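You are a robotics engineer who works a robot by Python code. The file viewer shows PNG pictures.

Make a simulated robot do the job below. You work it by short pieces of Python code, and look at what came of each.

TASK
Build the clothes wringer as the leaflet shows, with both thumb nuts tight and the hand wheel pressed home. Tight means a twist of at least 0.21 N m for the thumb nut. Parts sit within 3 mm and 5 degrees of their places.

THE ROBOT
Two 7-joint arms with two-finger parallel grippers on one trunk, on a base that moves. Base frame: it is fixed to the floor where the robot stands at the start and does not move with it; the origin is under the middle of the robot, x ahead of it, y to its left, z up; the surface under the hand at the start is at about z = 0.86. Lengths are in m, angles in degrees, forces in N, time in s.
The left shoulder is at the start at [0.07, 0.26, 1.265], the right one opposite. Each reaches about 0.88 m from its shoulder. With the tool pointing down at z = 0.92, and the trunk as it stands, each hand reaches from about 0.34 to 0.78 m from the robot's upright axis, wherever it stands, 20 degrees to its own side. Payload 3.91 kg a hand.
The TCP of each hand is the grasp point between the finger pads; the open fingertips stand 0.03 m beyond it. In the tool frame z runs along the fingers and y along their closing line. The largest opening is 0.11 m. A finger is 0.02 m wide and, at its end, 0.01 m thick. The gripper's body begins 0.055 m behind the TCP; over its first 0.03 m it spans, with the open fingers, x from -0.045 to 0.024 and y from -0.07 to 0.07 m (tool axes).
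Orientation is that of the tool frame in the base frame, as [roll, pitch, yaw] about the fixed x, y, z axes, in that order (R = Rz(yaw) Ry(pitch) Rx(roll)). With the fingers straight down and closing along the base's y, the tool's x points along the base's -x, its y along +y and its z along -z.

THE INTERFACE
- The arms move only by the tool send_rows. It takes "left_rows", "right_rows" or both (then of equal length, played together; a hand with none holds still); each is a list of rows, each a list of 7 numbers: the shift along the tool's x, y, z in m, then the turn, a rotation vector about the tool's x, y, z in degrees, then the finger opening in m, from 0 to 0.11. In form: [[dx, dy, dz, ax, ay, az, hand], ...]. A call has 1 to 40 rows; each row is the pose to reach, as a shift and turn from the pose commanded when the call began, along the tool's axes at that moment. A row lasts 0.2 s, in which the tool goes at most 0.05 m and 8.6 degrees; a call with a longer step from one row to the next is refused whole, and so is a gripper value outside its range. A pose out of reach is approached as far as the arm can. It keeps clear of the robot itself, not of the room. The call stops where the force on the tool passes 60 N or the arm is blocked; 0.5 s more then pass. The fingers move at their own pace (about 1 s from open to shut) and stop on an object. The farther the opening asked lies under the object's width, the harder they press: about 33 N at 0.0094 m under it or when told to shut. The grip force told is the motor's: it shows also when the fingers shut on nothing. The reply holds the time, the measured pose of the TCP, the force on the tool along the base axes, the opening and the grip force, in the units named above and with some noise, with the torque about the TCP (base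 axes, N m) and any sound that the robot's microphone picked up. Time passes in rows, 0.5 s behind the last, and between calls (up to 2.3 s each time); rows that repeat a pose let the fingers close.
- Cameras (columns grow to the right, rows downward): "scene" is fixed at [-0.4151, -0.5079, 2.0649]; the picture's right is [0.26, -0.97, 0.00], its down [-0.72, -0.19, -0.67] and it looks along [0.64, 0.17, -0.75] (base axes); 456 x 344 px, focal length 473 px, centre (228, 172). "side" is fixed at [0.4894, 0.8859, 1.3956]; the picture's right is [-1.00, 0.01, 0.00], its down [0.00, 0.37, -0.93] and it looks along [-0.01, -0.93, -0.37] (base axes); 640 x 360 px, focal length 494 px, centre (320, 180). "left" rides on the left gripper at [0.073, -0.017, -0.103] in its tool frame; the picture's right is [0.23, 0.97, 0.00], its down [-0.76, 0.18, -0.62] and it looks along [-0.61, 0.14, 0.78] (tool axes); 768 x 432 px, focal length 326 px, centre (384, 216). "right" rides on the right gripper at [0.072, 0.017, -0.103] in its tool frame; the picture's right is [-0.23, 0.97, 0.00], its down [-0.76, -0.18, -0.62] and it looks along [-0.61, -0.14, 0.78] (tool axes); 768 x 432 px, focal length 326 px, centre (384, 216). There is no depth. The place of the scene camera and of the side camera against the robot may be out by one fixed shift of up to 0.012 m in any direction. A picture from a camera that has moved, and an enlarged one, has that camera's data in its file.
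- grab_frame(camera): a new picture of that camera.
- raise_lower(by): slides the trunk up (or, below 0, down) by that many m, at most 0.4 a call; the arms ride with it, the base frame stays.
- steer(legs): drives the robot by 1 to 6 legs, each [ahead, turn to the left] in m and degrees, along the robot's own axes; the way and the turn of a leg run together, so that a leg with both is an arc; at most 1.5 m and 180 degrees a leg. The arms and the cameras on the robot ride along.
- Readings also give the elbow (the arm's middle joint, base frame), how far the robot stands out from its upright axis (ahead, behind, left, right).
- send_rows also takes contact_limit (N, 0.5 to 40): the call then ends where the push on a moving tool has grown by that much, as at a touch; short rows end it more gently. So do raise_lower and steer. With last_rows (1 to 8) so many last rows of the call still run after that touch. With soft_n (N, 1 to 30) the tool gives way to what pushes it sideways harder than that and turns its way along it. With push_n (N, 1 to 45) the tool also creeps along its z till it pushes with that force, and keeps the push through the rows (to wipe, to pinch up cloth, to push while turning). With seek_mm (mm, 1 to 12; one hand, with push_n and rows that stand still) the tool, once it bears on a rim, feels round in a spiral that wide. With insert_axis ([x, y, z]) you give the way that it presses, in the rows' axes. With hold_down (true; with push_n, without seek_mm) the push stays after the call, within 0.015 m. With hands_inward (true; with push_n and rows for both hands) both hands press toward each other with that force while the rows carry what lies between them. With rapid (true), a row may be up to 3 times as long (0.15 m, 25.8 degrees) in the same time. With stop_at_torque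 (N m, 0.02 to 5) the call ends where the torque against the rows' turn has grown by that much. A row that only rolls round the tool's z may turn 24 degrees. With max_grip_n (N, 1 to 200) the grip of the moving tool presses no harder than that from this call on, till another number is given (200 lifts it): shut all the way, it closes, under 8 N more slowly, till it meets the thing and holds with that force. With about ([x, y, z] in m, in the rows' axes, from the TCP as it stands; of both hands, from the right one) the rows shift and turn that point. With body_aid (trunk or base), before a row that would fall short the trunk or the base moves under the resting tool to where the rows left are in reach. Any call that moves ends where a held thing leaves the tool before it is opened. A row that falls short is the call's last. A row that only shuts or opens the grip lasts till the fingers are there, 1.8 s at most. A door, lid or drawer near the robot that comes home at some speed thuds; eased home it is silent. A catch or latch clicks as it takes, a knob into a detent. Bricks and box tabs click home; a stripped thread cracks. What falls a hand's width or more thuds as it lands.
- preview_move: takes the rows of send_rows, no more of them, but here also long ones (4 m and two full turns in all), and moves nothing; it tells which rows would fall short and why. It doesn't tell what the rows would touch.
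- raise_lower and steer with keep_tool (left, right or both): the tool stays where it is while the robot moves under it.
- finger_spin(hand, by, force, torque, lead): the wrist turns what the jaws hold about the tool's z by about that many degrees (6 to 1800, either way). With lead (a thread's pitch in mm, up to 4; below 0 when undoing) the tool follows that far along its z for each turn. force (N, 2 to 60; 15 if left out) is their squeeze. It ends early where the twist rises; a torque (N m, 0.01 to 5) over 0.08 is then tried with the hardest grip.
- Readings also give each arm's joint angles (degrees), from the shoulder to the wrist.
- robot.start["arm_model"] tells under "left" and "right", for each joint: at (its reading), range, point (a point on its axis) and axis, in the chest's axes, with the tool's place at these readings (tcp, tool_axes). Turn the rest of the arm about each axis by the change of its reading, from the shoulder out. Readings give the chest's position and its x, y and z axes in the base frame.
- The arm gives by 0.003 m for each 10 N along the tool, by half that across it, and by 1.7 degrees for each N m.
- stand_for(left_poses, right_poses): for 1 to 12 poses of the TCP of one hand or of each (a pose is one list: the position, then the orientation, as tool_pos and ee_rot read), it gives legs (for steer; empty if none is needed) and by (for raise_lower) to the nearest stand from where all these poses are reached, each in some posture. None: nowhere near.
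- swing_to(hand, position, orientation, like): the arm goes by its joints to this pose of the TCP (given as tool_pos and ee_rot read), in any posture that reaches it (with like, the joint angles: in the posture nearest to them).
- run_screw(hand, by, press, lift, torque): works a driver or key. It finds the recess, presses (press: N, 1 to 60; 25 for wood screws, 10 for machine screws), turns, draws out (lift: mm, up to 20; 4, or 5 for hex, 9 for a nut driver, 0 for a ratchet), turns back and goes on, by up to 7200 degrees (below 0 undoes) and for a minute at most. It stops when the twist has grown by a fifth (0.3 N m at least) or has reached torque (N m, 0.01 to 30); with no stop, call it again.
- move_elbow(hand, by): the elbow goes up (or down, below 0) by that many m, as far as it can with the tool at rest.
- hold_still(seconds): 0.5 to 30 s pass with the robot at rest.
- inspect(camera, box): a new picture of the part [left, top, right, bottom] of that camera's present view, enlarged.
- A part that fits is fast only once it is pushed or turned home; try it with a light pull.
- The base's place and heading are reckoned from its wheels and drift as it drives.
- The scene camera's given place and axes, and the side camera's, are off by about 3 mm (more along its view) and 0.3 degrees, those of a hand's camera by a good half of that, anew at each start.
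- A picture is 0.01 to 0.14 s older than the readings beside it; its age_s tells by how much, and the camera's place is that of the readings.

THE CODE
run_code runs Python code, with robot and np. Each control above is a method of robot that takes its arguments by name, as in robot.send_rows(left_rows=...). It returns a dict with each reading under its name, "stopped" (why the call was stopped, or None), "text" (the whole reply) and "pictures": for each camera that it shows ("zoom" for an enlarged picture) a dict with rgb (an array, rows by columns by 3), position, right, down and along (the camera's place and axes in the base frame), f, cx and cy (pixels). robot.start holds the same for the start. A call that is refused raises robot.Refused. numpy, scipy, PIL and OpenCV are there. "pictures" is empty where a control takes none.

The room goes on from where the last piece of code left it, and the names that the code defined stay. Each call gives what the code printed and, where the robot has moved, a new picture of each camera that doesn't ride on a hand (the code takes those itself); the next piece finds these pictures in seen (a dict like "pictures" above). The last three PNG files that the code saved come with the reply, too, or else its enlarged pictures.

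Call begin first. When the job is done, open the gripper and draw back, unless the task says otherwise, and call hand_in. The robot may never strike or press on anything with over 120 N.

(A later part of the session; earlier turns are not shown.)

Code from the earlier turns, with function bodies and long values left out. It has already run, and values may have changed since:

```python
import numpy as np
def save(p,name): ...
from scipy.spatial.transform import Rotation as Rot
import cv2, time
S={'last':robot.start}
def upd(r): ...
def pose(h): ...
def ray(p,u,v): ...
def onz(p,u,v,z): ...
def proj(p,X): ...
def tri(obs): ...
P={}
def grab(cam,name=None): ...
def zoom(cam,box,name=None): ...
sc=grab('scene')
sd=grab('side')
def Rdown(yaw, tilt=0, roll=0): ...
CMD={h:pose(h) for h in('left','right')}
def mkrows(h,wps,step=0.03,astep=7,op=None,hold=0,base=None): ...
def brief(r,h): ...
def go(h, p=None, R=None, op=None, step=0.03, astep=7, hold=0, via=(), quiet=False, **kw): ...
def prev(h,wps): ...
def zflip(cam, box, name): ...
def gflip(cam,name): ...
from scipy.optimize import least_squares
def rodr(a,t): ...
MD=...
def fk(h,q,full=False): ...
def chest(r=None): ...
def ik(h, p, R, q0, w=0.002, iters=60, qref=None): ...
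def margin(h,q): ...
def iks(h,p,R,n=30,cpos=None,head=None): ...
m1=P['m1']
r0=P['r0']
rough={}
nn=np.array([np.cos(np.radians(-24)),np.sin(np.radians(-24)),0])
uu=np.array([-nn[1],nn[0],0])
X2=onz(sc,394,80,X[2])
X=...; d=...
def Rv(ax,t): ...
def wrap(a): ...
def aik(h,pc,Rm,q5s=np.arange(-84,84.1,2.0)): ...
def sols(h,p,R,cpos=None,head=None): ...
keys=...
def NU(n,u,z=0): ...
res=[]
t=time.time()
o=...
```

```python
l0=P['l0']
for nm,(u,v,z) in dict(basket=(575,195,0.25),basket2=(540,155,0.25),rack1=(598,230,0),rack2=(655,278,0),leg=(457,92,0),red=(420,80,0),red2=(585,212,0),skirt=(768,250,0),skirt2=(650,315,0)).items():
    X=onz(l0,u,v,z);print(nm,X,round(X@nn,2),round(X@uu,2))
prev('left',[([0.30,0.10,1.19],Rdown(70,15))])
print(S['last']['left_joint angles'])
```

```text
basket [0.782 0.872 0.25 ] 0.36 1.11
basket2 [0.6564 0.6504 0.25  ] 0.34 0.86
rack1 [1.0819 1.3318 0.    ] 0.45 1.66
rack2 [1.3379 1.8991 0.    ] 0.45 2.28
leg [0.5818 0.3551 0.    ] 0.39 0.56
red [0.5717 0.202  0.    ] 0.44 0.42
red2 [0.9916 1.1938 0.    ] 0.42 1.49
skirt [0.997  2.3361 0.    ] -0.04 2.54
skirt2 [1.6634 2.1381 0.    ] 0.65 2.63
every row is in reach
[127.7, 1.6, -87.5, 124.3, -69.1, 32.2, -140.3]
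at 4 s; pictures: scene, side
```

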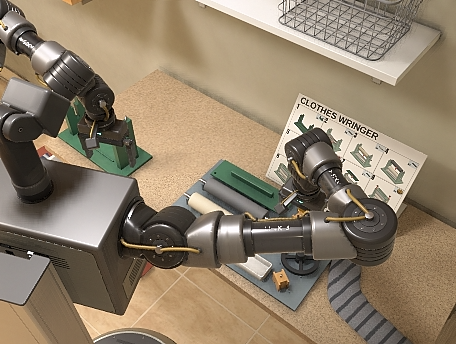

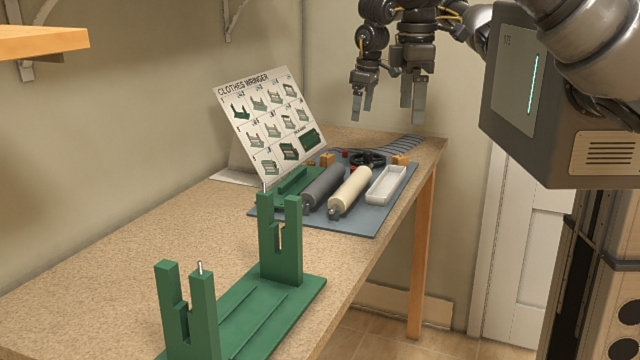

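```python
cp=NU(0,0.27,1.36);hd=10
for k,p in keys.items():
    print(k)
    for y in(66,-114,156,-24):
        o=sols('right',p,Rdown(y),cp,hd)
        o=o[(np.abs(o[:,3])<100)&(o[:,1]<100)]
        print('    ',y,np.round(o[0,:8]).astype(int) if len(o) else None,np.round(o[0,8:],2) if len(o) else '')
for y in (56,-124):
    o=sols('right',(0.40,-0.26,1.13),Rdown(y),(0,0,1.385),0);print(np.round(o[::max(1,len(o)//8)],2))
```

```text
nutA
     66 [ 36  50  76 -99  43 -48  26  11] [ 0.37 -0.34  1.28]
     -114 [ 29  13  47  67  39 -54 -86 103] [ 0.34 -0.28  1.13]
     156 [ 36  50  76 -99  43 -48  26 -79] [ 0.37 -0.34  1.28]
     -24 [ 36  50  76 -99  43 -48  26 101] [ 0.37 -0.34  1.28]
sprB
     66 [  31    5   51   81   33  -16  -84 -124] [ 0.3  -0.3   1.15]
     -114 [ 31   5  51  81  33 -16 -84  56] [ 0.3  -0.3   1.15]
     156 [ 31  12  50  77  33  16 -84 116] [ 0.33 -0.29  1.15]
     -24 [ 31   5  51  81  33 -16 -84 -34] [ 0.3  -0.3   1.15]
hub
     66 [ 51  11  96 -94  72  -8  24  30] [ 0.29 -0.37  1.37]
     -114 [  31  -30   97  -63   72    4   24 -141] [ 0.31 -0.37  1.37]
     156 [ 51  11  96 -94  72  -8  24 -60] [ 0.29 -0.37  1.37]
     -24 [ 51  11  96 -94  72  -8  24 120] [ 0.29 -0.37  1.37]
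blkB
     66 [ 47 -17 100 -93  87  20  13  38] [ 0.3  -0.37  1.39]
     -114 [  32  -30  100  -84   86   24   12 -140] [ 0.31 -0.37  1.39]
     156 [ 47 -17 100 -93  87  20  13 -52] [ 0.3  -0.37  1.39]
     -24 [ 45 -10 100 -97  87  18  13 127] [ 0.29 -0.37  1.39]
tray
     66 [ 36  13  99 -97 108  -6  -9  34] [ 0.28 -0.37  1.39]
     -114 [  31  -35  101  -60  108    6   -9 -141] [ 0.33 -0.36  1.39]
     156 [ 36  13  99 -97 108  -6  -9 -56] [ 0.28 -0.37  1.39]
     -24 [ 36  13  99 -97 108  -6  -9 124] [ 0.28 -0.37  1.39]
trayUp
     66 [ 17  63 130 -87 126 -66   3  31] [ 0.08 -0.34  1.46]
     -114 [  17   63  130  -87  126  -66    3 -149] [ 0.08 -0.34  1.46]
     156 [ 17  63 130 -87 126 -66   3 -59] [ 0.08 -0.34  1.46]
     -24 [ 17  63 130 -87 126 -66   3 121] [ 0.08 -0.34  1.46]
bar
     66 [ 34  57  83 -97  82 -50   2  34] [ 0.35 -0.35  1.32]
     -114 [  26   57   83  -97   82  -50    2 -146] [ 0.35 -0.35  1.32]
     156 [ 34  57  83 -97  82 -50   2 -56] [ 0.35 -0.35  1.32]
     -24 [ 34  57  83 -97  82 -50   2 124] [ 0.35 -0.35  1.32]
studL
     66 [  2  89   3 -98  77 -82   1 108] [0.6  0.08 1.35]
     -114 [  2  89   3 -98  77 -82   1 -72] [0.6  0.08 1.35]
     156 [  2  89   3 -98  77 -82   1  18] [0.6  0.08 1.35]
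     -24 [   2   89    3  -98   77  -82    1 -162] [0.6  0.08 1.35]
studLup
     66 [  0  98   5 -98  78 -84   9 107] [0.6  0.07 1.41]
     -114 [  0  98   5 -98  78 -84   9 -73] [0.6  0.07 1.41]
     156 [  0  98   5 -98  78 -84   9  17] [0.6  0.07 1.41]
     -24 [   0   98    5  -98   78  -84    9 -163] [0.6  0.07 1.41]
studR
     66 [  2  89  46 -99 122 -82  -5 110] [ 0.55 -0.19  1.35]
     -114 [  2  89  46 -99 122 -82  -5 -70] [ 0.55 -0.19  1.35]
     156 [  2  89  46 -99 122 -82  -5  20] [ 0.55 -0.19  1.35]
     -24 [   2   89   46  -99  122  -82   -5 -160] [ 0.55 -0.19  1.35]
ctr
     66 [ 10  70  22 -98  89 -74 -18 100] [ 0.58 -0.05  1.23]
     -114 [ 10  70  22 -98  89 -74 -18 -80] [ 0.58 -0.05  1.23]
     156 [ 10  70  22 -98  89 -74 -18  10] [ 0.58 -0.05  1.23]
     -24 [   3   15   -3  -12   96    0 -112   47] [0.34 0.05 1.  ]
ctrUp
     66 None 
     -114 None 
     156 None 
     -24 None 
[[  10.81  120.44   33.11 -134.54  133.19  -54.      1.75  124.59    0.36
    -0.45    1.53]
 [  10.8   116.75   35.79 -128.02  133.2   -60.      1.8   124.64    0.37
    -0.46    1.51]
 [  10.77  112.57   38.09 -121.08  133.23  -66.      1.87  124.7     0.37
    -0.47    1.49]
 [  10.75  107.95   39.96 -113.74  133.25  -72.      1.93  124.75    0.37
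    -0.48    1.47]
 [   8.34  122.63   31.15 -138.66  133.17  -50.      1.71  124.55    0.36
    -0.44    1.55]
 [   6.    102.93   41.34 -106.04  133.27  -78.      2.01  124.79    0.37
    -0.49    1.44]
 [   2.75  -63.25  144.21   51.98  133.2   -60.      1.8   124.64    0.37
    -0.46    1.51]
 [   1.93  -61.97  145.07   49.76  133.2   -58.      1.78  124.63    0.36
    -0.46    1.52]
 [   0.61  126.38   26.86 -146.39  133.15  -42.      1.65  124.47    0.36
    -0.42    1.57]
 [   0.     97.61   42.19  -98.07  133.3   -84.      2.09  124.83    0.37
    -0.49    1.42]]
[[  10.81  120.44   33.11 -134.54  133.19  -54.      1.75  -55.41    0.36
    -0.45    1.53]
 [  10.8   116.75   35.79 -128.02  133.2   -60.      1.8   -55.36    0.37
    -0.46    1.51]
 [  10.77  112.57   38.09 -121.08  133.23  -66.      1.87  -55.3     0.37
    -0.47    1.49]
 [  10.75  107.95   39.96 -113.74  133.25  -72.      1.93  -55.25    0.37
    -0.48    1.47]
 [   8.34  122.63   31.15 -138.66  133.17  -50.      1.71  -55.45    0.36
    -0.44    1.55]
 [   6.    102.93   41.34 -106.04  133.27  -78.      2.01  -55.21    0.37
    -0.49    1.44]
 [   2.75  -63.25  144.21   51.98  133.2   -60.      1.8   -55.36    0.37
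    -0.46    1.51]
 [   1.93  -61.97  145.07   49.76  133.2   -58.      1.78  -55.37    0.36
    -0.46    1.52]
 [   0.61  126.38   26.86 -146.39  133.15  -42.      1.65  -55.53    0.36
    -0.42    1.57]
 [   0.     97.61   42.19  -98.07  133.3   -84.      2.09  -55.17    0.37
    -0.49    1.42]]
at 4 s; pictures: none, as the robot has not moved
```

```python
def sync():
    for h in('left','right'):CMD[h]=pose(h)
def joints(h):return np.array(S['last'][h+'_joint angles'])
r=upd(robot.raise_lower(by=0.11));sync();print(r['chest position'],r['stopped'])
prev('right',[([0.40,-0.28,1.16],Rdown(-60))])
prev('left',[([0.38,0.25,1.22],Rdown(80))])
```

```text
[0.0011, -0.0005, 1.3746] None
right hand would fall short: row 1, 2, 3 (row 1: joint 5, 7 at its end (1 is at the shoulder); short by 0.035 m and 6.0 degrees; another posture of the arm reaches the last pose; with body_aid the robot looks for a place from which the rows are in reach)
every row is in reach
at 6 s; pictures: scene, side
```

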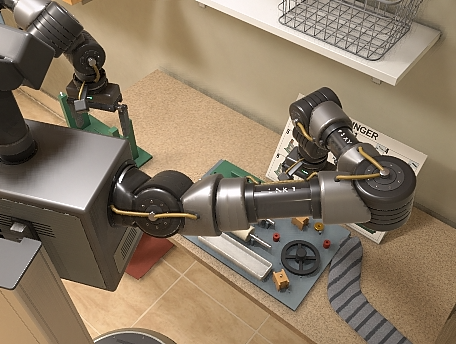

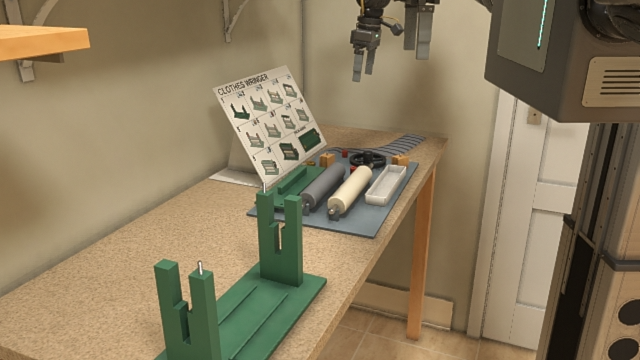

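```python
prev('right',[([0.42,-0.28,1.16],Rdown(60))])
r=go('left',[0.38,0.25,1.22],Rdown(80));print(joints('left'),r['left_elbow'])
r=go('right',[0.42,-0.28,1.16],Rdown(60));print(joints('right'),r['right_elbow'],r['stands out'])
gflip('left','a');gflip('right','b')
```

```text
every row is in reach
left t 9.0 stop None pos [0.3787, 0.2514, 1.2211] rot [180.0, -0.3, -99.9] F [0.4, -0.4, 0.4] T [-0.01, 0.01, -0.03] op 0.11 gf 0.0
[ 124.9   40.  -110.9  138.8  -71.4   19.   -92.7] [0.3299, 0.4777, 1.5426]
right t 12.1 stop None pos [0.4192, -0.2799, 1.161] rot [-179.9, 0.0, -120.1] F [-0.4, 0.1, 0.6] T [0.02, 0.0, -0.03] op 0.1099 gf 0.1
[ 120.4   40.4 -122.8  130.2  -66.5    9.7  115.3] [0.3403, -0.4853, 1.5151] [0.485, 0.284, 0.555, 0.565]
at 12 s; pictures: scene, side, a.png, b.png
```

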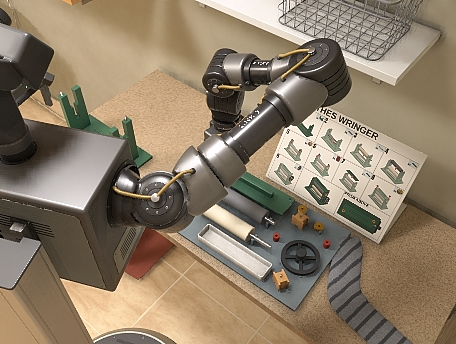

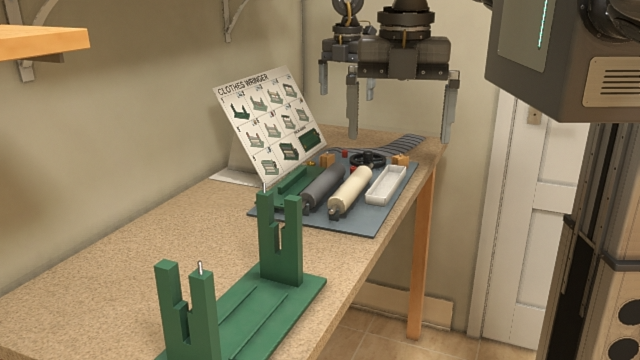

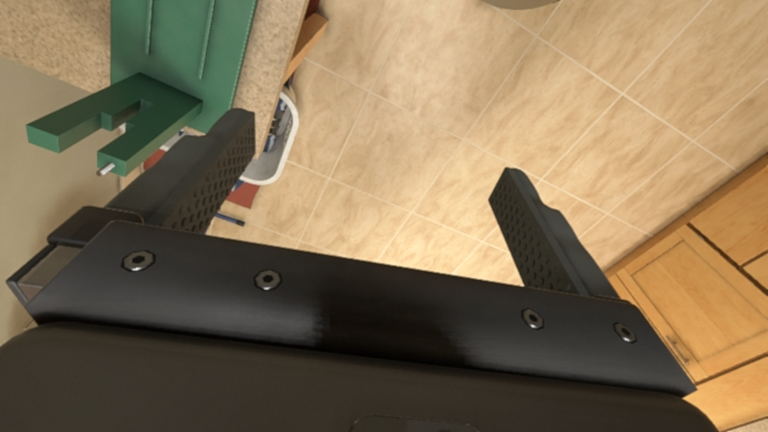

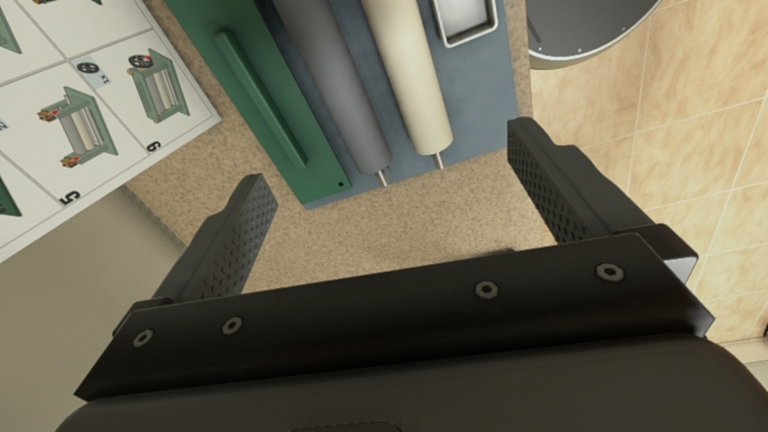

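```python
a=P['a']
for uv in[(605,272),(768,152),(680,215)]:
    X=onz(a,*uv,0);print(X,X@nn,X@uu)
```

```text
[-1.0154  1.5797  0.    ] -1.570147359543725 1.0301489096221075
[-1.3686  0.7653  0.    ] -1.5615710621853283 0.1425128911150915
[-1.1963  1.1346  0.    ] -1.5543121587576585 0.5498979112498666
at 12 s; pictures: none, as the robot has not moved
```

```python
r=upd(robot.steer(legs=[[0,66],[0.27,0],[0,-56]]));sync();print(r['text'])
```

```text
time_s: 19.7
left_tool_pos: [0.4439, 0.5535, 1.2206]
left_ee_rot: [-179.9, -0.2, -90.5]
left_force: [-0.6, -0.1, -0.7]
left_ft_torque: [0.03, -0.01, 0.01]
left_opening: 0.11
left_gripper_force: 0.1
left_joint angles: [125.1, 39.9, -110.7, 138.8, -71.6, 19.4, -92.9]
left_elbow: [0.3554, 0.7731, 1.5438]
right_tool_pos: [0.5711, 0.0372, 1.1614]
right_ee_rot: [-180.0, 0.0, -110.6]
right_force: [0.5, 0.0, -0.4]
right_ft_torque: [-0.02, 0.01, 0.01]
right_opening: 0.1099
right_gripper_force: 0.0
right_joint angles: [120.3, 40.4, -122.6, 130.2, -66.6, 9.8, 115.4]
right_elbow: [0.5283, -0.1796, 1.5111]
trunk travel left (down, up): [-0.884, 0.056]
robot x, y, heading: [0.1058, 0.2448, 9.9]
stands out: [0.485, 0.284, 0.555, 0.565]
chest position: [0.1118, 0.2428, 1.3735]
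chest axes: [[0.9862, 0.1655, -0.0002], [-0.1655, 0.9862, 0.0002], [0.0002, -0.0002, 1.0]]
at 20 s; pictures: scene, side
```

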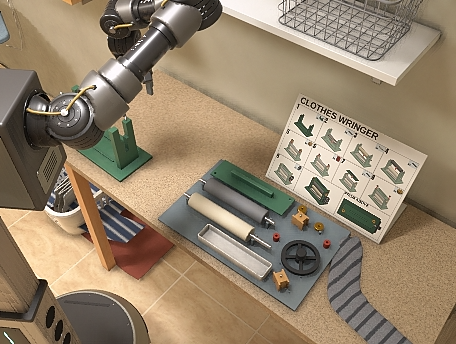

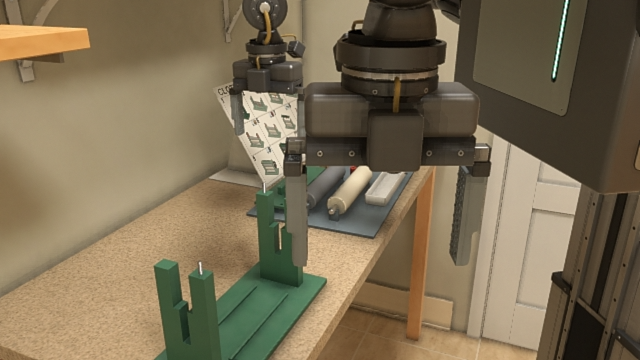

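```python
prev('left',[([0.25,0.72,1.15],Rdown(110))])
r=go('left',[0.25,0.72,1.15],Rdown(110));print(joints('left'),r['left_elbow'])
gflip('right','f1')
prev('right',[([0.55,0.0,1.16],Rdown(77,15))])
```

```text
left hand would fall short: row 1, 2, 3 (row 1: joint 3, 4 at its end (1 is at the shoulder); short by 0.04 m and 3.0 degrees; the last pose is in reach with the trunk moved by -0.2 m; with body_aid the robot looks for a place from which the rows are in reach)
left t 21.7 stop None pos [0.408, 0.5822, 1.2117] rot [179.4, -0.1, -87.0] F [0.2, -0.8, -0.1] T [-0.01, 0.01, -0.01] op 0.11 gf 0.1
[ 145.7   33.4 -146.4  144.   -45.3   14.1  -93.5] [0.3051, 0.7352, 1.6278]
every row is in reach
at 22 s; pictures: scene, side, f1.png
```

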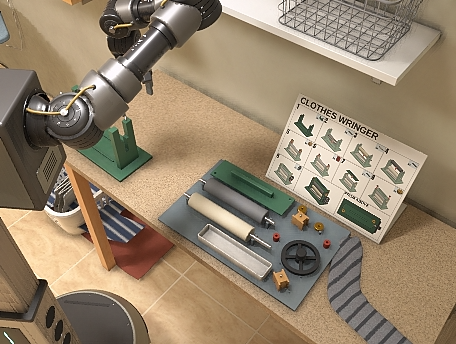

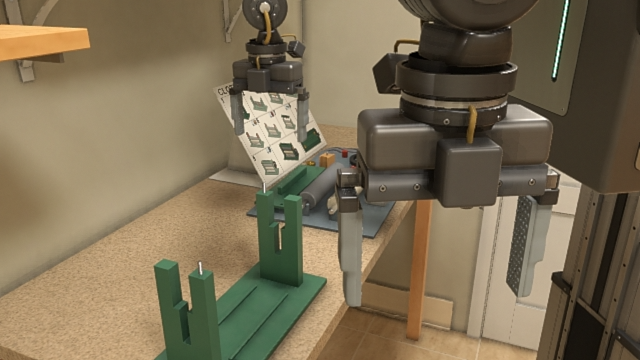

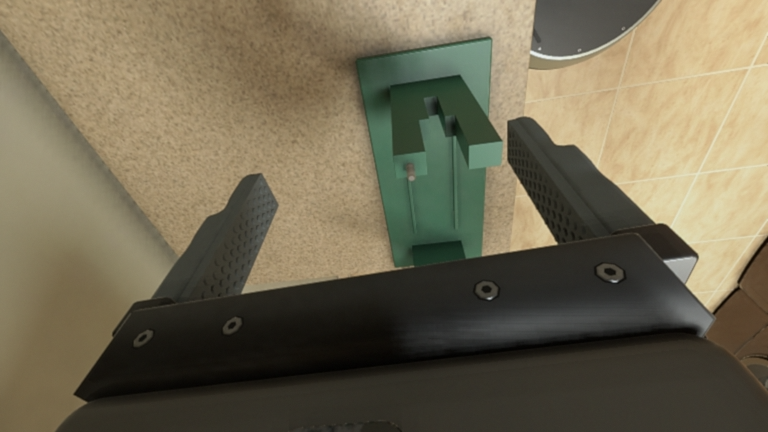

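```python
def ok(h,wps):
    rows,_=mkrows(h,wps,step=0.05,astep=15)
    r=robot.preview_move(**{h+'_rows':rows})
    if 'every row is in reach' not in r['text']: print('PREVIEW:',r['text']);return False
    return True
def mv(h,p=None,R=None,via=(),**kw):
    if not ok(h,list(via)+[(p,R)]): raise RuntimeError('out of reach')
    return go(h,p,R,via=via,**kw)
def view(name,cam='right',sv=True):
    robot.hold_still(seconds=0.5) if False else None
    p=grab(cam);p['tool']=pose(cam) if cam in('left','right') else None;P[name]=p
    if sv:save(p,name+'.png')
    return p
def still(t=0.5):return upd(robot.hold_still(seconds=t))
mv('right',[0.56,0.02,1.14],Rdown(70,12));still();view('f2')
mv('right',[0.62,0.17,1.15],Rdown(70,0));still();view('f3')
mv('right',[0.62,0.17,1.15],Rdown(156,0));still();view('f4');print(joints('right'))
```

```text
right t 22.7 stop None pos [0.5597, 0.0183, 1.1396] rot [-180.0, 12.2, -110.0] F [0.2, 0.9, -0.2] T [0.01, 0.0, -0.01] op 0.1099 gf 0.1
right t 25.0 stop None pos [0.6189, 0.1681, 1.1485] rot [-180.0, 0.3, -110.1] F [0.3, 0.7, -0.9] T [0.03, 0.05, 0.0] op 0.1099 gf 0.1
right t 28.5 stop None pos [0.6203, 0.1697, 1.1495] rot [179.8, 0.0, -24.1] F [-0.5, 0.0, -0.2] T [-0.03, 0.01, 0.04] op 0.1099 gf 0.1
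[ 117.8   17.3 -125.3  111.1  -56.6   15.9   33.9]
at 29 s; pictures: scene, side, f2.png, f3.png, f4.png
```

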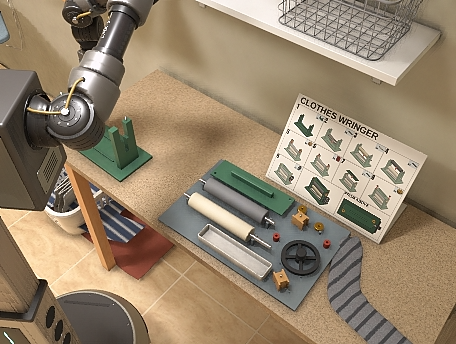

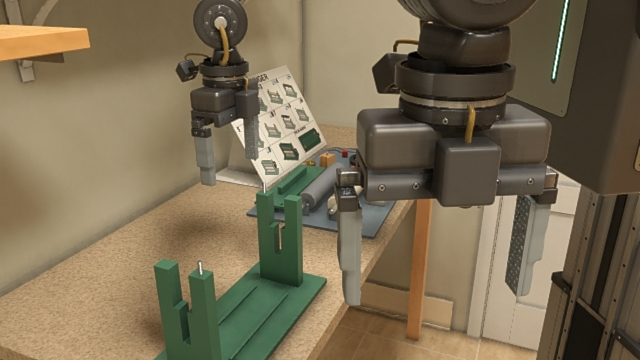

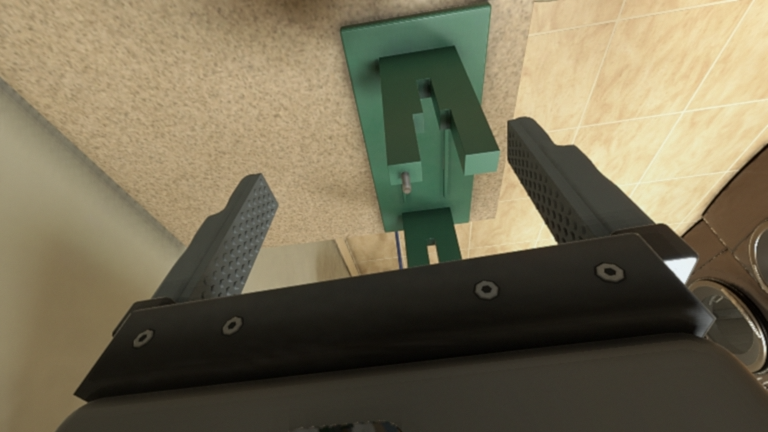

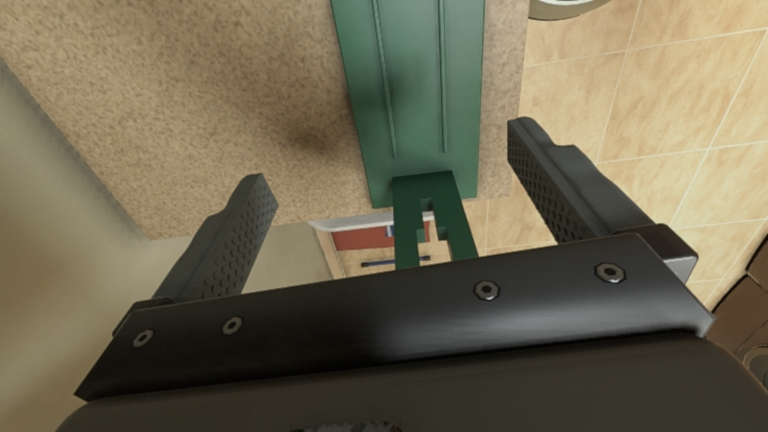

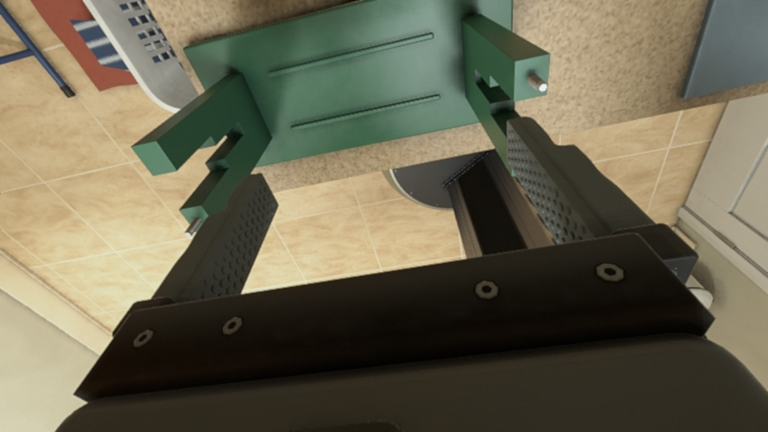

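```python
CAMT={'right':np.array([0.072,0.017,-0.103]),'left':np.array([0.073,-0.017,-0.103])}
def lookpose(h,X,R,dist,uv=(384,100)):
    # TCP position so that X appears at pixel uv at distance dist
    if h=='right':rt,dn,al=np.array([-0.23,0.97,0]),np.array([-0.76,-0.18,-0.62]),np.array([-0.61,-0.14,0.78])
    else:rt,dn,al=np.array([0.23,0.97,0]),np.array([-0.76,0.18,-0.62]),np.array([-0.61,0.14,0.78])
    d=al+rt*(uv[0]-384)/326.3+dn*(uv[1]-216)/326.3;d/=np.linalg.norm(d)
    return np.array(X)-R.apply(CAMT[h]+d*dist)
C0=np.array([0.58,-0.09,0.86])
cal=[]
for i,(y,t,ro,d) in enumerate([(156,0,0,0.38),(200,-10,0,0.36),(246,0,0,0.38),(246,-20,0,0.36),(156,-20,0,0.36),(110,0,15,0.38),(66,0,0,0.38),(66,-20,0,0.36),(66,15,-10,0.42),(30,0,0,0.38)]):
    R=Rdown(y,t,ro);p=lookpose('right',C0,R,d)
    o=sols('right',p,R);o=o[o[:,3]<-60]
    print(i,p,np.round(o[0,:8]) if len(o) else None)
    cal.append((p,R))
```

```text
0 [ 0.6214 -0.1197  1.1159] [  14.  119.   60. -132.  113.  -70.    7.   -7.]
1 [ 0.5846 -0.0977  1.1009] [  16.  115.   68. -125.  128.  -68.   -8.  -43.]
2 [ 0.6097 -0.0486  1.1159] [  17.  118.   51. -130.  120.  -66.    6.  -82.]
3 [ 0.5717 -0.1303  1.0976] [  22.  116.   83. -125.  122.  -62.    4. -108.]
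4 [ 0.5397 -0.0817  1.0976] None
5 [ 0.5255 -0.1629  1.1045] [   8.  108.   90. -110.  136.  -76.  -10.   35.]
6 [ 0.5503 -0.1314  1.1159] [  10.  125.   68. -134.  128.  -74.    3.   89.]
7 [ 0.5883 -0.0497  1.0976] [  10.  115.   34. -137.  117.  -72.   11.  107.]
8 [ 0.5594 -0.2298  1.1253] [   4.  139.   84. -142.  103.  -80.   21.   51.]
9 [ 0.5316 -0.1061  1.1159] [  10.  124.   66. -134.  134.  -72.    1.  133.]
at 29 s; pictures: none, as the robot has not moved
```

```python
for i in [0,1,2,3,1,5,6,7,9]:
    if 'c%d'%i in P: 
        try: mv('right',*cal[i],quiet=True)
        except RuntimeError: pass
        continue
    try:
        r=mv('right',*cal[i],quiet=True);r=still(1.0);view('c%d'%i,sv=i in(2,5,9));print(i,r['stopped'],joints('right'),r['right_elbow'])
    except RuntimeError as e: print(i,e)
```

```text
0 None [ 117.8   60.  -129.6  113.4  -71.1    6.5   -6.5] [0.4687, -0.2808, 1.4534]
1 None [ 116.    67.6 -126.8  128.6  -67.6   -7.5  -43. ] [0.4363, -0.312, 1.4268]
2 None [ 114.2   52.4 -124.6  119.7  -70.2    5.4  -82.6] [0.5044, -0.2439, 1.4612]
3 None [ 115.5   84.  -124.1  122.8  -62.2    3.8 -108.5] [0.3504, -0.3624, 1.3843]
5 None [ 110.8   90.3 -113.6  136.5  -75.5  -10.9   34. ] [0.3123, -0.3688, 1.3717]
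6 None [ 117.    70.6 -122.9  128.5  -79.1    2.2   89.1] [0.4216, -0.3226, 1.4245]
7 None [ 111.2   36.9 -130.8  117.1  -77.2    9.   106.7] [0.5539, -0.1576, 1.4724]
9 None [ 122.1   66.9 -130.2  134.2  -74.3    1.6  132.8] [0.4321, -0.3094, 1.4456]
at 55 s; pictures: scene, side, c2.png, c5.png, c9.png
```

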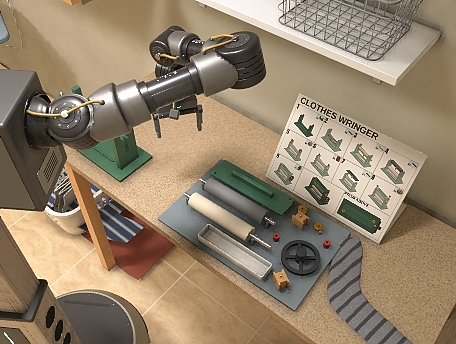

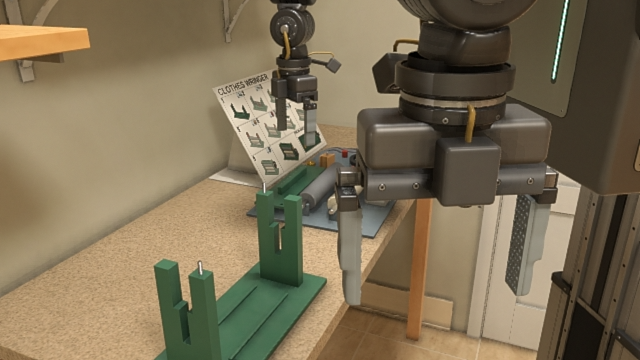

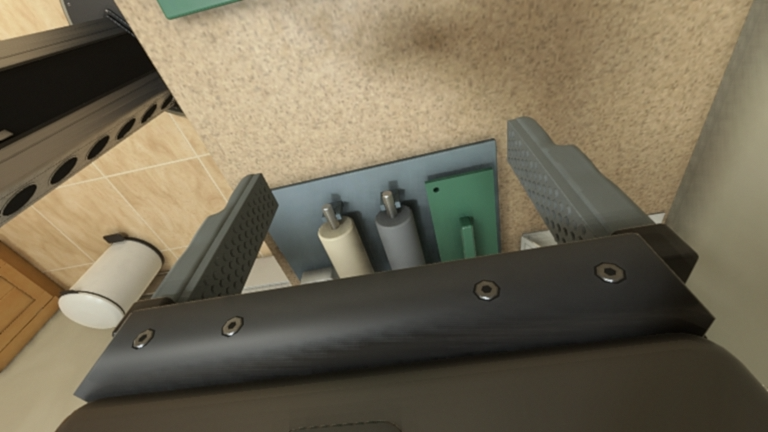

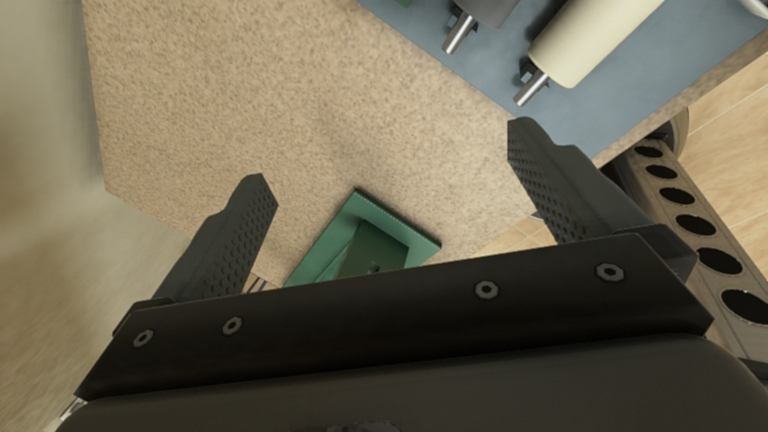

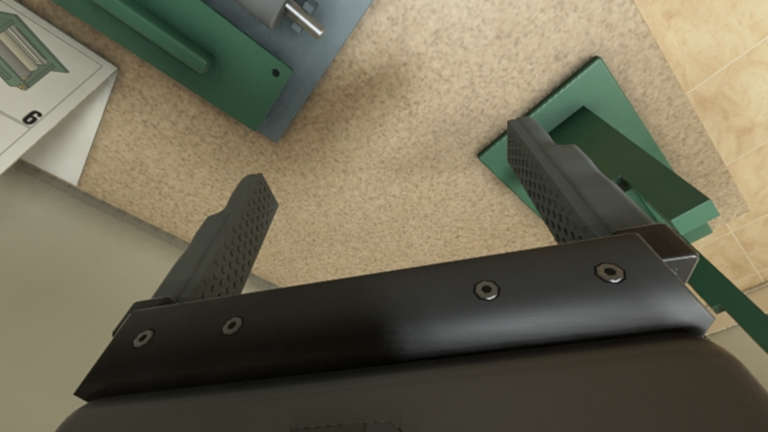

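```python
def camR(p):return np.array([p['right'],p['down'],p['along']]).T
CAL={'right':np.zeros(6),'left':np.zeros(6)}
def corr(p,c):
    R=camR(p);U,_,Vt=np.linalg.svd(R);R=U@Vt
    R2=R@Rot.from_rotvec(c[:3]).as_matrix()
    q=dict(p);q['position']=np.array(p['position'])+R@c[3:6];q['right'],q['down'],q['along']=R2.T;return q
gm=np.zeros((432,768),np.uint8)
cv2.fillPoly(gm,[np.array([(0,432),(60,400),(100,320),(190,215),(240,165),(270,165),(290,205),(255,280),(545,235),(495,165),(500,110),(540,108),(590,140),(705,245),(725,325),(768,370),(768,432)],np.int32)],1)
def rect(p,z,x0,y0,W,H,res,mask=gm):
    xs,ys=np.meshgrid(x0+np.arange(W)*res,y0+np.arange(H)*res)
    X=np.stack([xs.ravel(),ys.ravel(),np.full(W*H,z)],1);uv=proj(p,X).reshape(H,W,2).astype(np.float32)-0.5
    dep=((X-np.array(p['position']))@np.array(p['along'])).reshape(H,W)
    im=cv2.remap(np.asarray(p['rgb']),uv[...,0],uv[...,1],cv2.INTER_LINEAR)
    v=(cv2.remap(1-mask,uv[...,0],uv[...,1],cv2.INTER_NEAREST,borderValue=0)>0)&(dep>0.02)
    return im,v
names=['c0','c1','c2','c3','c5','c6','c7','c9','f1','f2','f3']
x0,y0,res=0.33,-0.35,0.001;W,H=600,700
def hp(im):
    g=cv2.cvtColor(im,cv2.COLOR_RGB2GRAY).astype(np.float32);return cv2.GaussianBlur(g,(0,0),0.8)-cv2.GaussianBlur(g,(0,0),4)
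def tablemask(im):
    f=cv2.GaussianBlur(im.astype(np.float32),(0,0),2);return (f[...,0]>f[...,1]*1.08)&(f[...,1]>f[...,2]*1.1)&(f[...,0]>80)
def matches(names,c,z,sr=9,hw=14):
    RR={}
    for n_ in names:
        q=corr(P[n_],c);im,v=rect(q,z,x0,y0,W,H,res);xs,ys=np.meshgrid(x0+np.arange(W)*res,y0+np.arange(H)*res)
        v=v&tablemask(im)&(xs*nn[0]+ys*nn[1]>0.36)&(xs*nn[0]+ys*nn[1]<0.88)
        RR[n_]=(hp(im),cv2.erode(v.astype(np.uint8),np.ones((2*hw+5,2*hw+5)))>0,q)
    M=[]
    for i,a in enumerate(names):
        for b in names[i+1:]:
            A,va,qa=RR[a];B,vb,qb=RR[b]
            for yy in range(30,H-30,28):
                for xx in range(30,W-30,28):
                    if not(va[yy,xx] and vb[yy,xx]):continue
                    r_=cv2.matchTemplate(B[yy-hw-sr:yy+hw+sr+1,xx-hw-sr:xx+hw+sr+1],A[yy-hw:yy+hw+1,xx-hw:xx+hw+1],cv2.TM_CCOEFF_NORMED)
                    j,k=np.unravel_index(r_.argmax(),r_.shape)
                    if r_[j,k]<0.55 or j in(0,2*sr) or k in(0,2*sr):continue
                    dy=j-sr+0.5*(r_[j-1,k]-r_[j+1,k])/(r_[j-1,k]-2*r_[j,k]+r_[j+1,k]);dx=k-sr+0.5*(r_[j,k-1]-r_[j,k+1])/(r_[j,k-1]-2*r_[j,k]+r_[j,k+1])
                    M.append((a,b,*proj(qa,[x0+xx*res,y0+yy*res,z])[0],*proj(qb,[x0+(xx+dx)*res,y0+(yy+dy)*res,z])[0]))
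    return M
def onzv(p,uv,z):
    d=np.array(p['along'])+np.outer((uv[:,0]-p['cx'])/p['f'],p['right'])+np.outer((uv[:,1]-p['cy'])/p['f'],p['down'])
    return p['position']+d*((z-p['position'][2])/d[:,2])[:,None]
M=matches(names,np.zeros(6),0.86);print(len(M))
def groups(M):
    G={}
    for m in M:G.setdefault(m[:2],[]).append(m[2:])
    return {k:np.array(v) for k,v in G.items()}
G=groups(M)
def resid(x):
    Q={n_:corr(P[n_],x[:6]) for n_ in names}
    return np.concatenate([(onzv(Q[a],v[:,:2],x[6])-onzv(Q[b],v[:,2:],x[6]))[:,:2].ravel() for (a,b),v in G.items()])*1000
x=np.r_[np.zeros(6),0.86];print('rms0',resid(x).std())
s=least_squares(resid,x,loss='soft_l1',f_scale=0.5,x_scale=0.001);print(np.degrees(s.x[:3]),s.x[3:]*1000,resid(s.x).std(),np.median(np.abs(resid(s.x))))
Q={n_:corr(P[n_],s.x[:6]) for n_ in names}
for (a,b),v in G.items():
    if len(v)>8:
        e=(onzv(Q[a],v[:,:2],s.x[6])-onzv(Q[b],v[:,2:],s.x[6]))[:,:2]*1000;print(a,b,len(v),np.round(np.median(e,0),2),np.round(e.std(0),2))
```

```text
1502
rms0 2.30187040882804
[-0.2282 -0.0476 -0.4903] [  1.0112  -4.414    0.5601 861.161 ] 0.8220454805953258 0.5252537078273556
c0 c1 21 [ 1.3  -0.29] [0.28 0.34]
c0 c2 25 [ 0.62 -0.2 ] [0.2  0.37]
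c0 c5 38 [-0.37 -0.05] [0.25 0.65]
c0 c6 35 [ 0.28 -1.66] [0.18 0.54]
c0 c7 22 [ 0.13 -1.  ] [0.1  0.31]
c0 c9 38 [ 0.59 -1.24] [0.21 0.49]
c0 f1 48 [ 0.2  -0.33] [0.14 0.31]
c0 f2 44 [-0.13 -0.54] [0.17 0.4 ]
c0 f3 31 [-1.41 -1.3 ] [0.22 0.39]
c1 c2 20 [-0.52  0.01] [0.23 0.07]
c1 c3 13 [ 0.74 -0.57] [0.19 0.09]
c1 c5 18 [-1.35  0.97] [0.25 0.22]
c1 c6 18 [-0.7  -0.62] [0.18 0.14]
c1 c7 17 [-0.96 -0.22] [0.13 0.12]
c1 c9 23 [-0.53 -0.49] [0.14 0.34]
c2 c3 36 [ 1.13 -0.32] [0.1  0.21]
c2 c5 29 [-0.8   1.14] [0.1  0.09]
c2 c6 44 [-0.25 -0.54] [0.29 0.12]
c2 c7 38 [-0.53 -0.16] [0.23 0.18]
c2 c9 34 [-0.  -0.4] [0.31 0.15]
c3 c5 17 [-1.99  1.6 ] [0.11 0.08]
c3 c6 35 [-1.41 -0.22] [0.27 0.2 ]
c3 c7 36 [-1.66  0.17] [0.2  0.29]
c3 c9 22 [-1.23  0.03] [0.37 0.12]
c5 c6 61 [ 0.64 -1.58] [0.13 0.19]
c5 c7 39 [ 0.43 -1.01] [0.22 0.33]
c5 c9 73 [ 0.79 -1.44] [0.41 0.35]
c5 f1 57 [0.55 0.04] [0.3  0.54]
c5 f2 51 [ 0.72 -0.19] [0.15 0.62]
c5 f3 18 [-0.26 -0.09] [0.11 0.54]
c6 c7 69 [-0.21  0.42] [0.14 0.22]
c6 c9 65 [0.21 0.24] [0.37 0.27]
c6 f1 35 [-0.    1.67] [0.11 0.28]
c6 f2 27 [-0.06  1.38] [0.18 0.3 ]
c7 c9 48 [ 0.31 -0.31] [0.47 0.28]
c7 f1 18 [-0.    0.65] [0.12 0.2 ]
c7 f2 10 [-0.06  0.3 ] [0.06 0.15]
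c9 f1 40 [-0.22  1.08] [0.37 0.16]
c9 f2 26 [-0.25  0.7 ] [0.46 0.11]
f1 f2 76 [-0.1  -0.29] [0.25 0.15]
f1 f3 30 [-1.46 -0.95] [0.22 0.19]
f2 f3 41 [-1.13 -0.76] [0.05 0.18]
at 55 s; pictures: none, as the robot has not moved
```

```python
for i in range(4):
    r=still(0.5);p=grab('right');print(r['right_tool_pos'],r['right_ee_rot'],p['position'],p['along'],p['age_s'],r['chest position'],r['chest axes'])
def und(uv,k,fs):
    d=(uv-[384,216])/326.3;r2=(d**2).sum(1,keepdims=True);return d*(1+fs+k*r2)*326.3+[384,216]
def resid2(x,pv=True):
    Q={n_:corr(P[n_],x[:6]+(np.r_[x[9+6*i:15+6*i]] if pv else 0)) for i,n_ in enumerate(names)}
    e=np.concatenate([(onzv(Q[a],und(v[:,:2],x[7],x[8]),x[6])-onzv(Q[b],und(v[:,2:],x[7],x[8]),x[6]))[:,:2].ravel() for (a,b),v in G.items()])*1000/0.3
    if not pv:return e
    pr=np.tile(np.r_[[np.radians(0.1)]*3,[0.0004]*3],len(names))
    return np.r_[e,x[9:]/pr,x[:3]/np.radians(0.3),x[3:6]/0.003]
x=np.r_[np.zeros(6),0.86,0,0]
s=least_squares(resid2,x,loss='soft_l1',x_scale=0.001,args=(False,));print(np.degrees(s.x[:3]),s.x[3:7]*1000,s.x[7:9],resid2(s.x,False).std()*0.3)
x=np.r_[x,np.zeros(6*len(names))]
s=least_squares(resid2,x,loss='soft_l1',x_scale=0.001);print(np.degrees(s.x[:3]),s.x[3:7]*1000,s.x[7:9],resid2(s.x)[:2*len(M)].std()*0.3)
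for i,n_ in enumerate(names):print(n_,np.degrees(s.x[9+6*i:12+6*i]),s.x[12+6*i:15+6*i]*1000)
```

```text
[0.532, -0.1078, 1.1162] [179.9, 0.0, -150.0] [ 0.4601 -0.128   1.2195] [ 0.596   0.1818 -0.7821] 0.037 [0.1112, 0.2415, 1.3727] [[0.9862, 0.1658, -0.0001], [-0.1658, 0.9862, 0.0001], [0.0001, -0.0001, 1.0]]
[0.5321, -0.1077, 1.1162] [-180.0, 0.0, -150.0] [ 0.4602 -0.1279  1.2195] [ 0.596   0.1818 -0.7821] 0.048 [0.1113, 0.2416, 1.3727] [[0.9862, 0.1658, -0.0002], [-0.1658, 0.9862, 0.0], [0.0002, 0.0, 1.0]]
[0.5321, -0.1078, 1.1162] [179.9, 0.0, -150.0] [ 0.4602 -0.1279  1.2195] [ 0.596   0.1817 -0.7821] 0.025 [0.1113, 0.2415, 1.3727] [[0.9862, 0.1658, -0.0002], [-0.1658, 0.9862, 0.0001], [0.0002, 0.0, 1.0]]
[0.5321, -0.1078, 1.1162] [179.9, 0.0, -150.0] [ 0.4601 -0.128   1.2195] [ 0.596   0.1818 -0.7821] 0.035 [0.1113, 0.2415, 1.3727] [[0.9862, 0.1658, -0.0001], [-0.1658, 0.9862, 0.0001], [0.0001, -0.0001, 1.0]]
[-0.3017 -0.1204 -0.4775] [  1.4127  -4.834   -6.0548 861.358 ] [ 0.0013 -0.0182] 0.7743951511410326
[ 0.2365  0.0028 -0.2033] [  0.312   -1.1623   0.3943 860.4279] [ 0.0002 -0.0001] 0.054255929530124015
c0 [-0.0338  0.0735 -0.0727] [-0.6218  0.3716  0.1606]
c1 [ 0.081  -0.0343  0.0635] [-0.0106 -0.2047  0.0986]
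c2 [ 0.0157 -0.063  -0.0097] [ 0.186  -0.136   0.2278]
c3 [ 0.0421  0.0062 -0.0619] [ 1.2908 -0.2452  0.6099]
c5 [-0.0592  0.0938 -0.0023] [0.0272 0.515  0.0915]
c6 [ 0.049  -0.0998  0.0144] [ 0.2023 -0.0648 -1.1827]
c7 [ 0.0558 -0.002   0.0013] [ 0.2371  0.0053 -1.1187]
c9 [ 0.0017 -0.0308  0.0137] [-0.6279 -0.1083 -0.6835]
f1 [-0.1138  0.0071  0.0393] [-0.2109  0.2468  0.4171]
f2 [-0.1042  0.0002  0.0004] [ 0.0205  0.0737 -0.3775]
f3 [ 0.0425  0.0532 -0.0153] [-0.1103 -0.2413  0.2761]
at 57 s; pictures: scene, side
```

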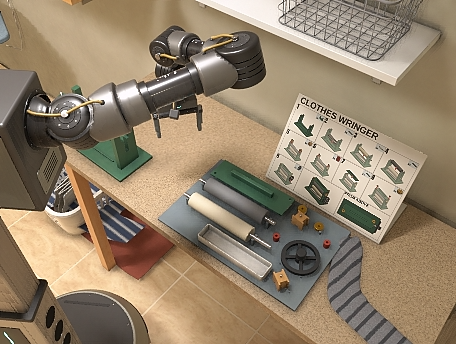

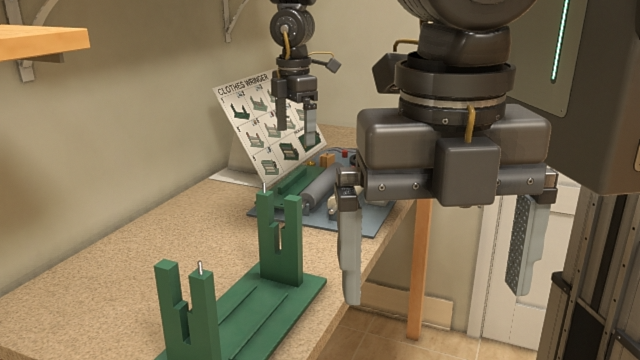

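```python
CAL['right']=s.x[:6].copy()
PV={n_:s.x[9+6*i:15+6*i].copy() for i,n_ in enumerate(names)}
def fix(p,cam):
    # zoom pictures share the camera's axes, so the same correction applies
    return corr(p,CAL[cam]) if cam in CAL else p
def view(name,cam='right',sv=True):
    p=fix(robot.grab_frame(camera=cam)['pictures'][cam],cam);p['tool']=pose(cam) if cam in CAL and cam in('left','right') else None;P[name]=p
    if sv:save(p,name+'.png')
    return p
def zoom(cam,box,name,sv=True):
    p=fix(robot.inspect(camera=cam,box=[int(round(b)) for b in box])['pictures']['zoom'],cam);p['tool']=pose(cam) if cam in('left','right') else None
    P[name]=p
    if sv:save(p,name+'.png')
    return p
SZ={'left':(768,432),'right':(768,432),'side':(640,360),'scene':(456,344)}
def zat(cam,X,k,name,sv=True):
    p=fix(robot.grab_frame(camera=cam)['pictures'][cam],cam);u,v=proj(p,X)[0];Wd,Hd=SZ[cam];w,h=Wd/k,Hd/k
    l=min(max(u-w/2,0),Wd-w);t=min(max(v-h/2,0),Hd-h)
    return zoom(cam,[l,t,l+w,t+h],name,sv)
mv('right',[0.56,0.02,1.14],Rdown(70,12));still()
z=zoom('right',[270,0,654,216],'g1');print({k:v for k,v in z.items() if k not in('rgb','tool')})
view('g1f',sv=False)
mv('right',[0.60,0.07,1.13],Rdown(156,0));still()
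view('g2f')
zat('right',[0.56,0.05,0.97],2,'g2');
```

```text
right t 58.7 stop None pos [0.5589, 0.018, 1.141] rot [-179.9, 12.0, -109.9] F [0.7, 0.5, 0.1] T [-0.02, 0.0, 0.02] op 0.1099 gf 0.1
{'position': array([ 0.5113, -0.0623,  1.2248]), 'right': array([-0.8399,  0.5409,  0.0437]), 'down': array([0.3764, 0.5228, 0.7648]), 'along': array([ 0.3909,  0.6588, -0.6427]), 'f': 652.6, 'cx': 228.0, 'cy': 432.0, 'age_s': 0.041}
right t 62.2 stop None pos [0.5996, 0.07, 1.1304] rot [180.0, 0.3, -24.0] F [0.3, -0.3, 0.4] T [-0.02, -0.01, 0.04] op 0.1099 gf 0.0
at 63 s; pictures: scene, side, g1.png, g2f.png, g2.png
```

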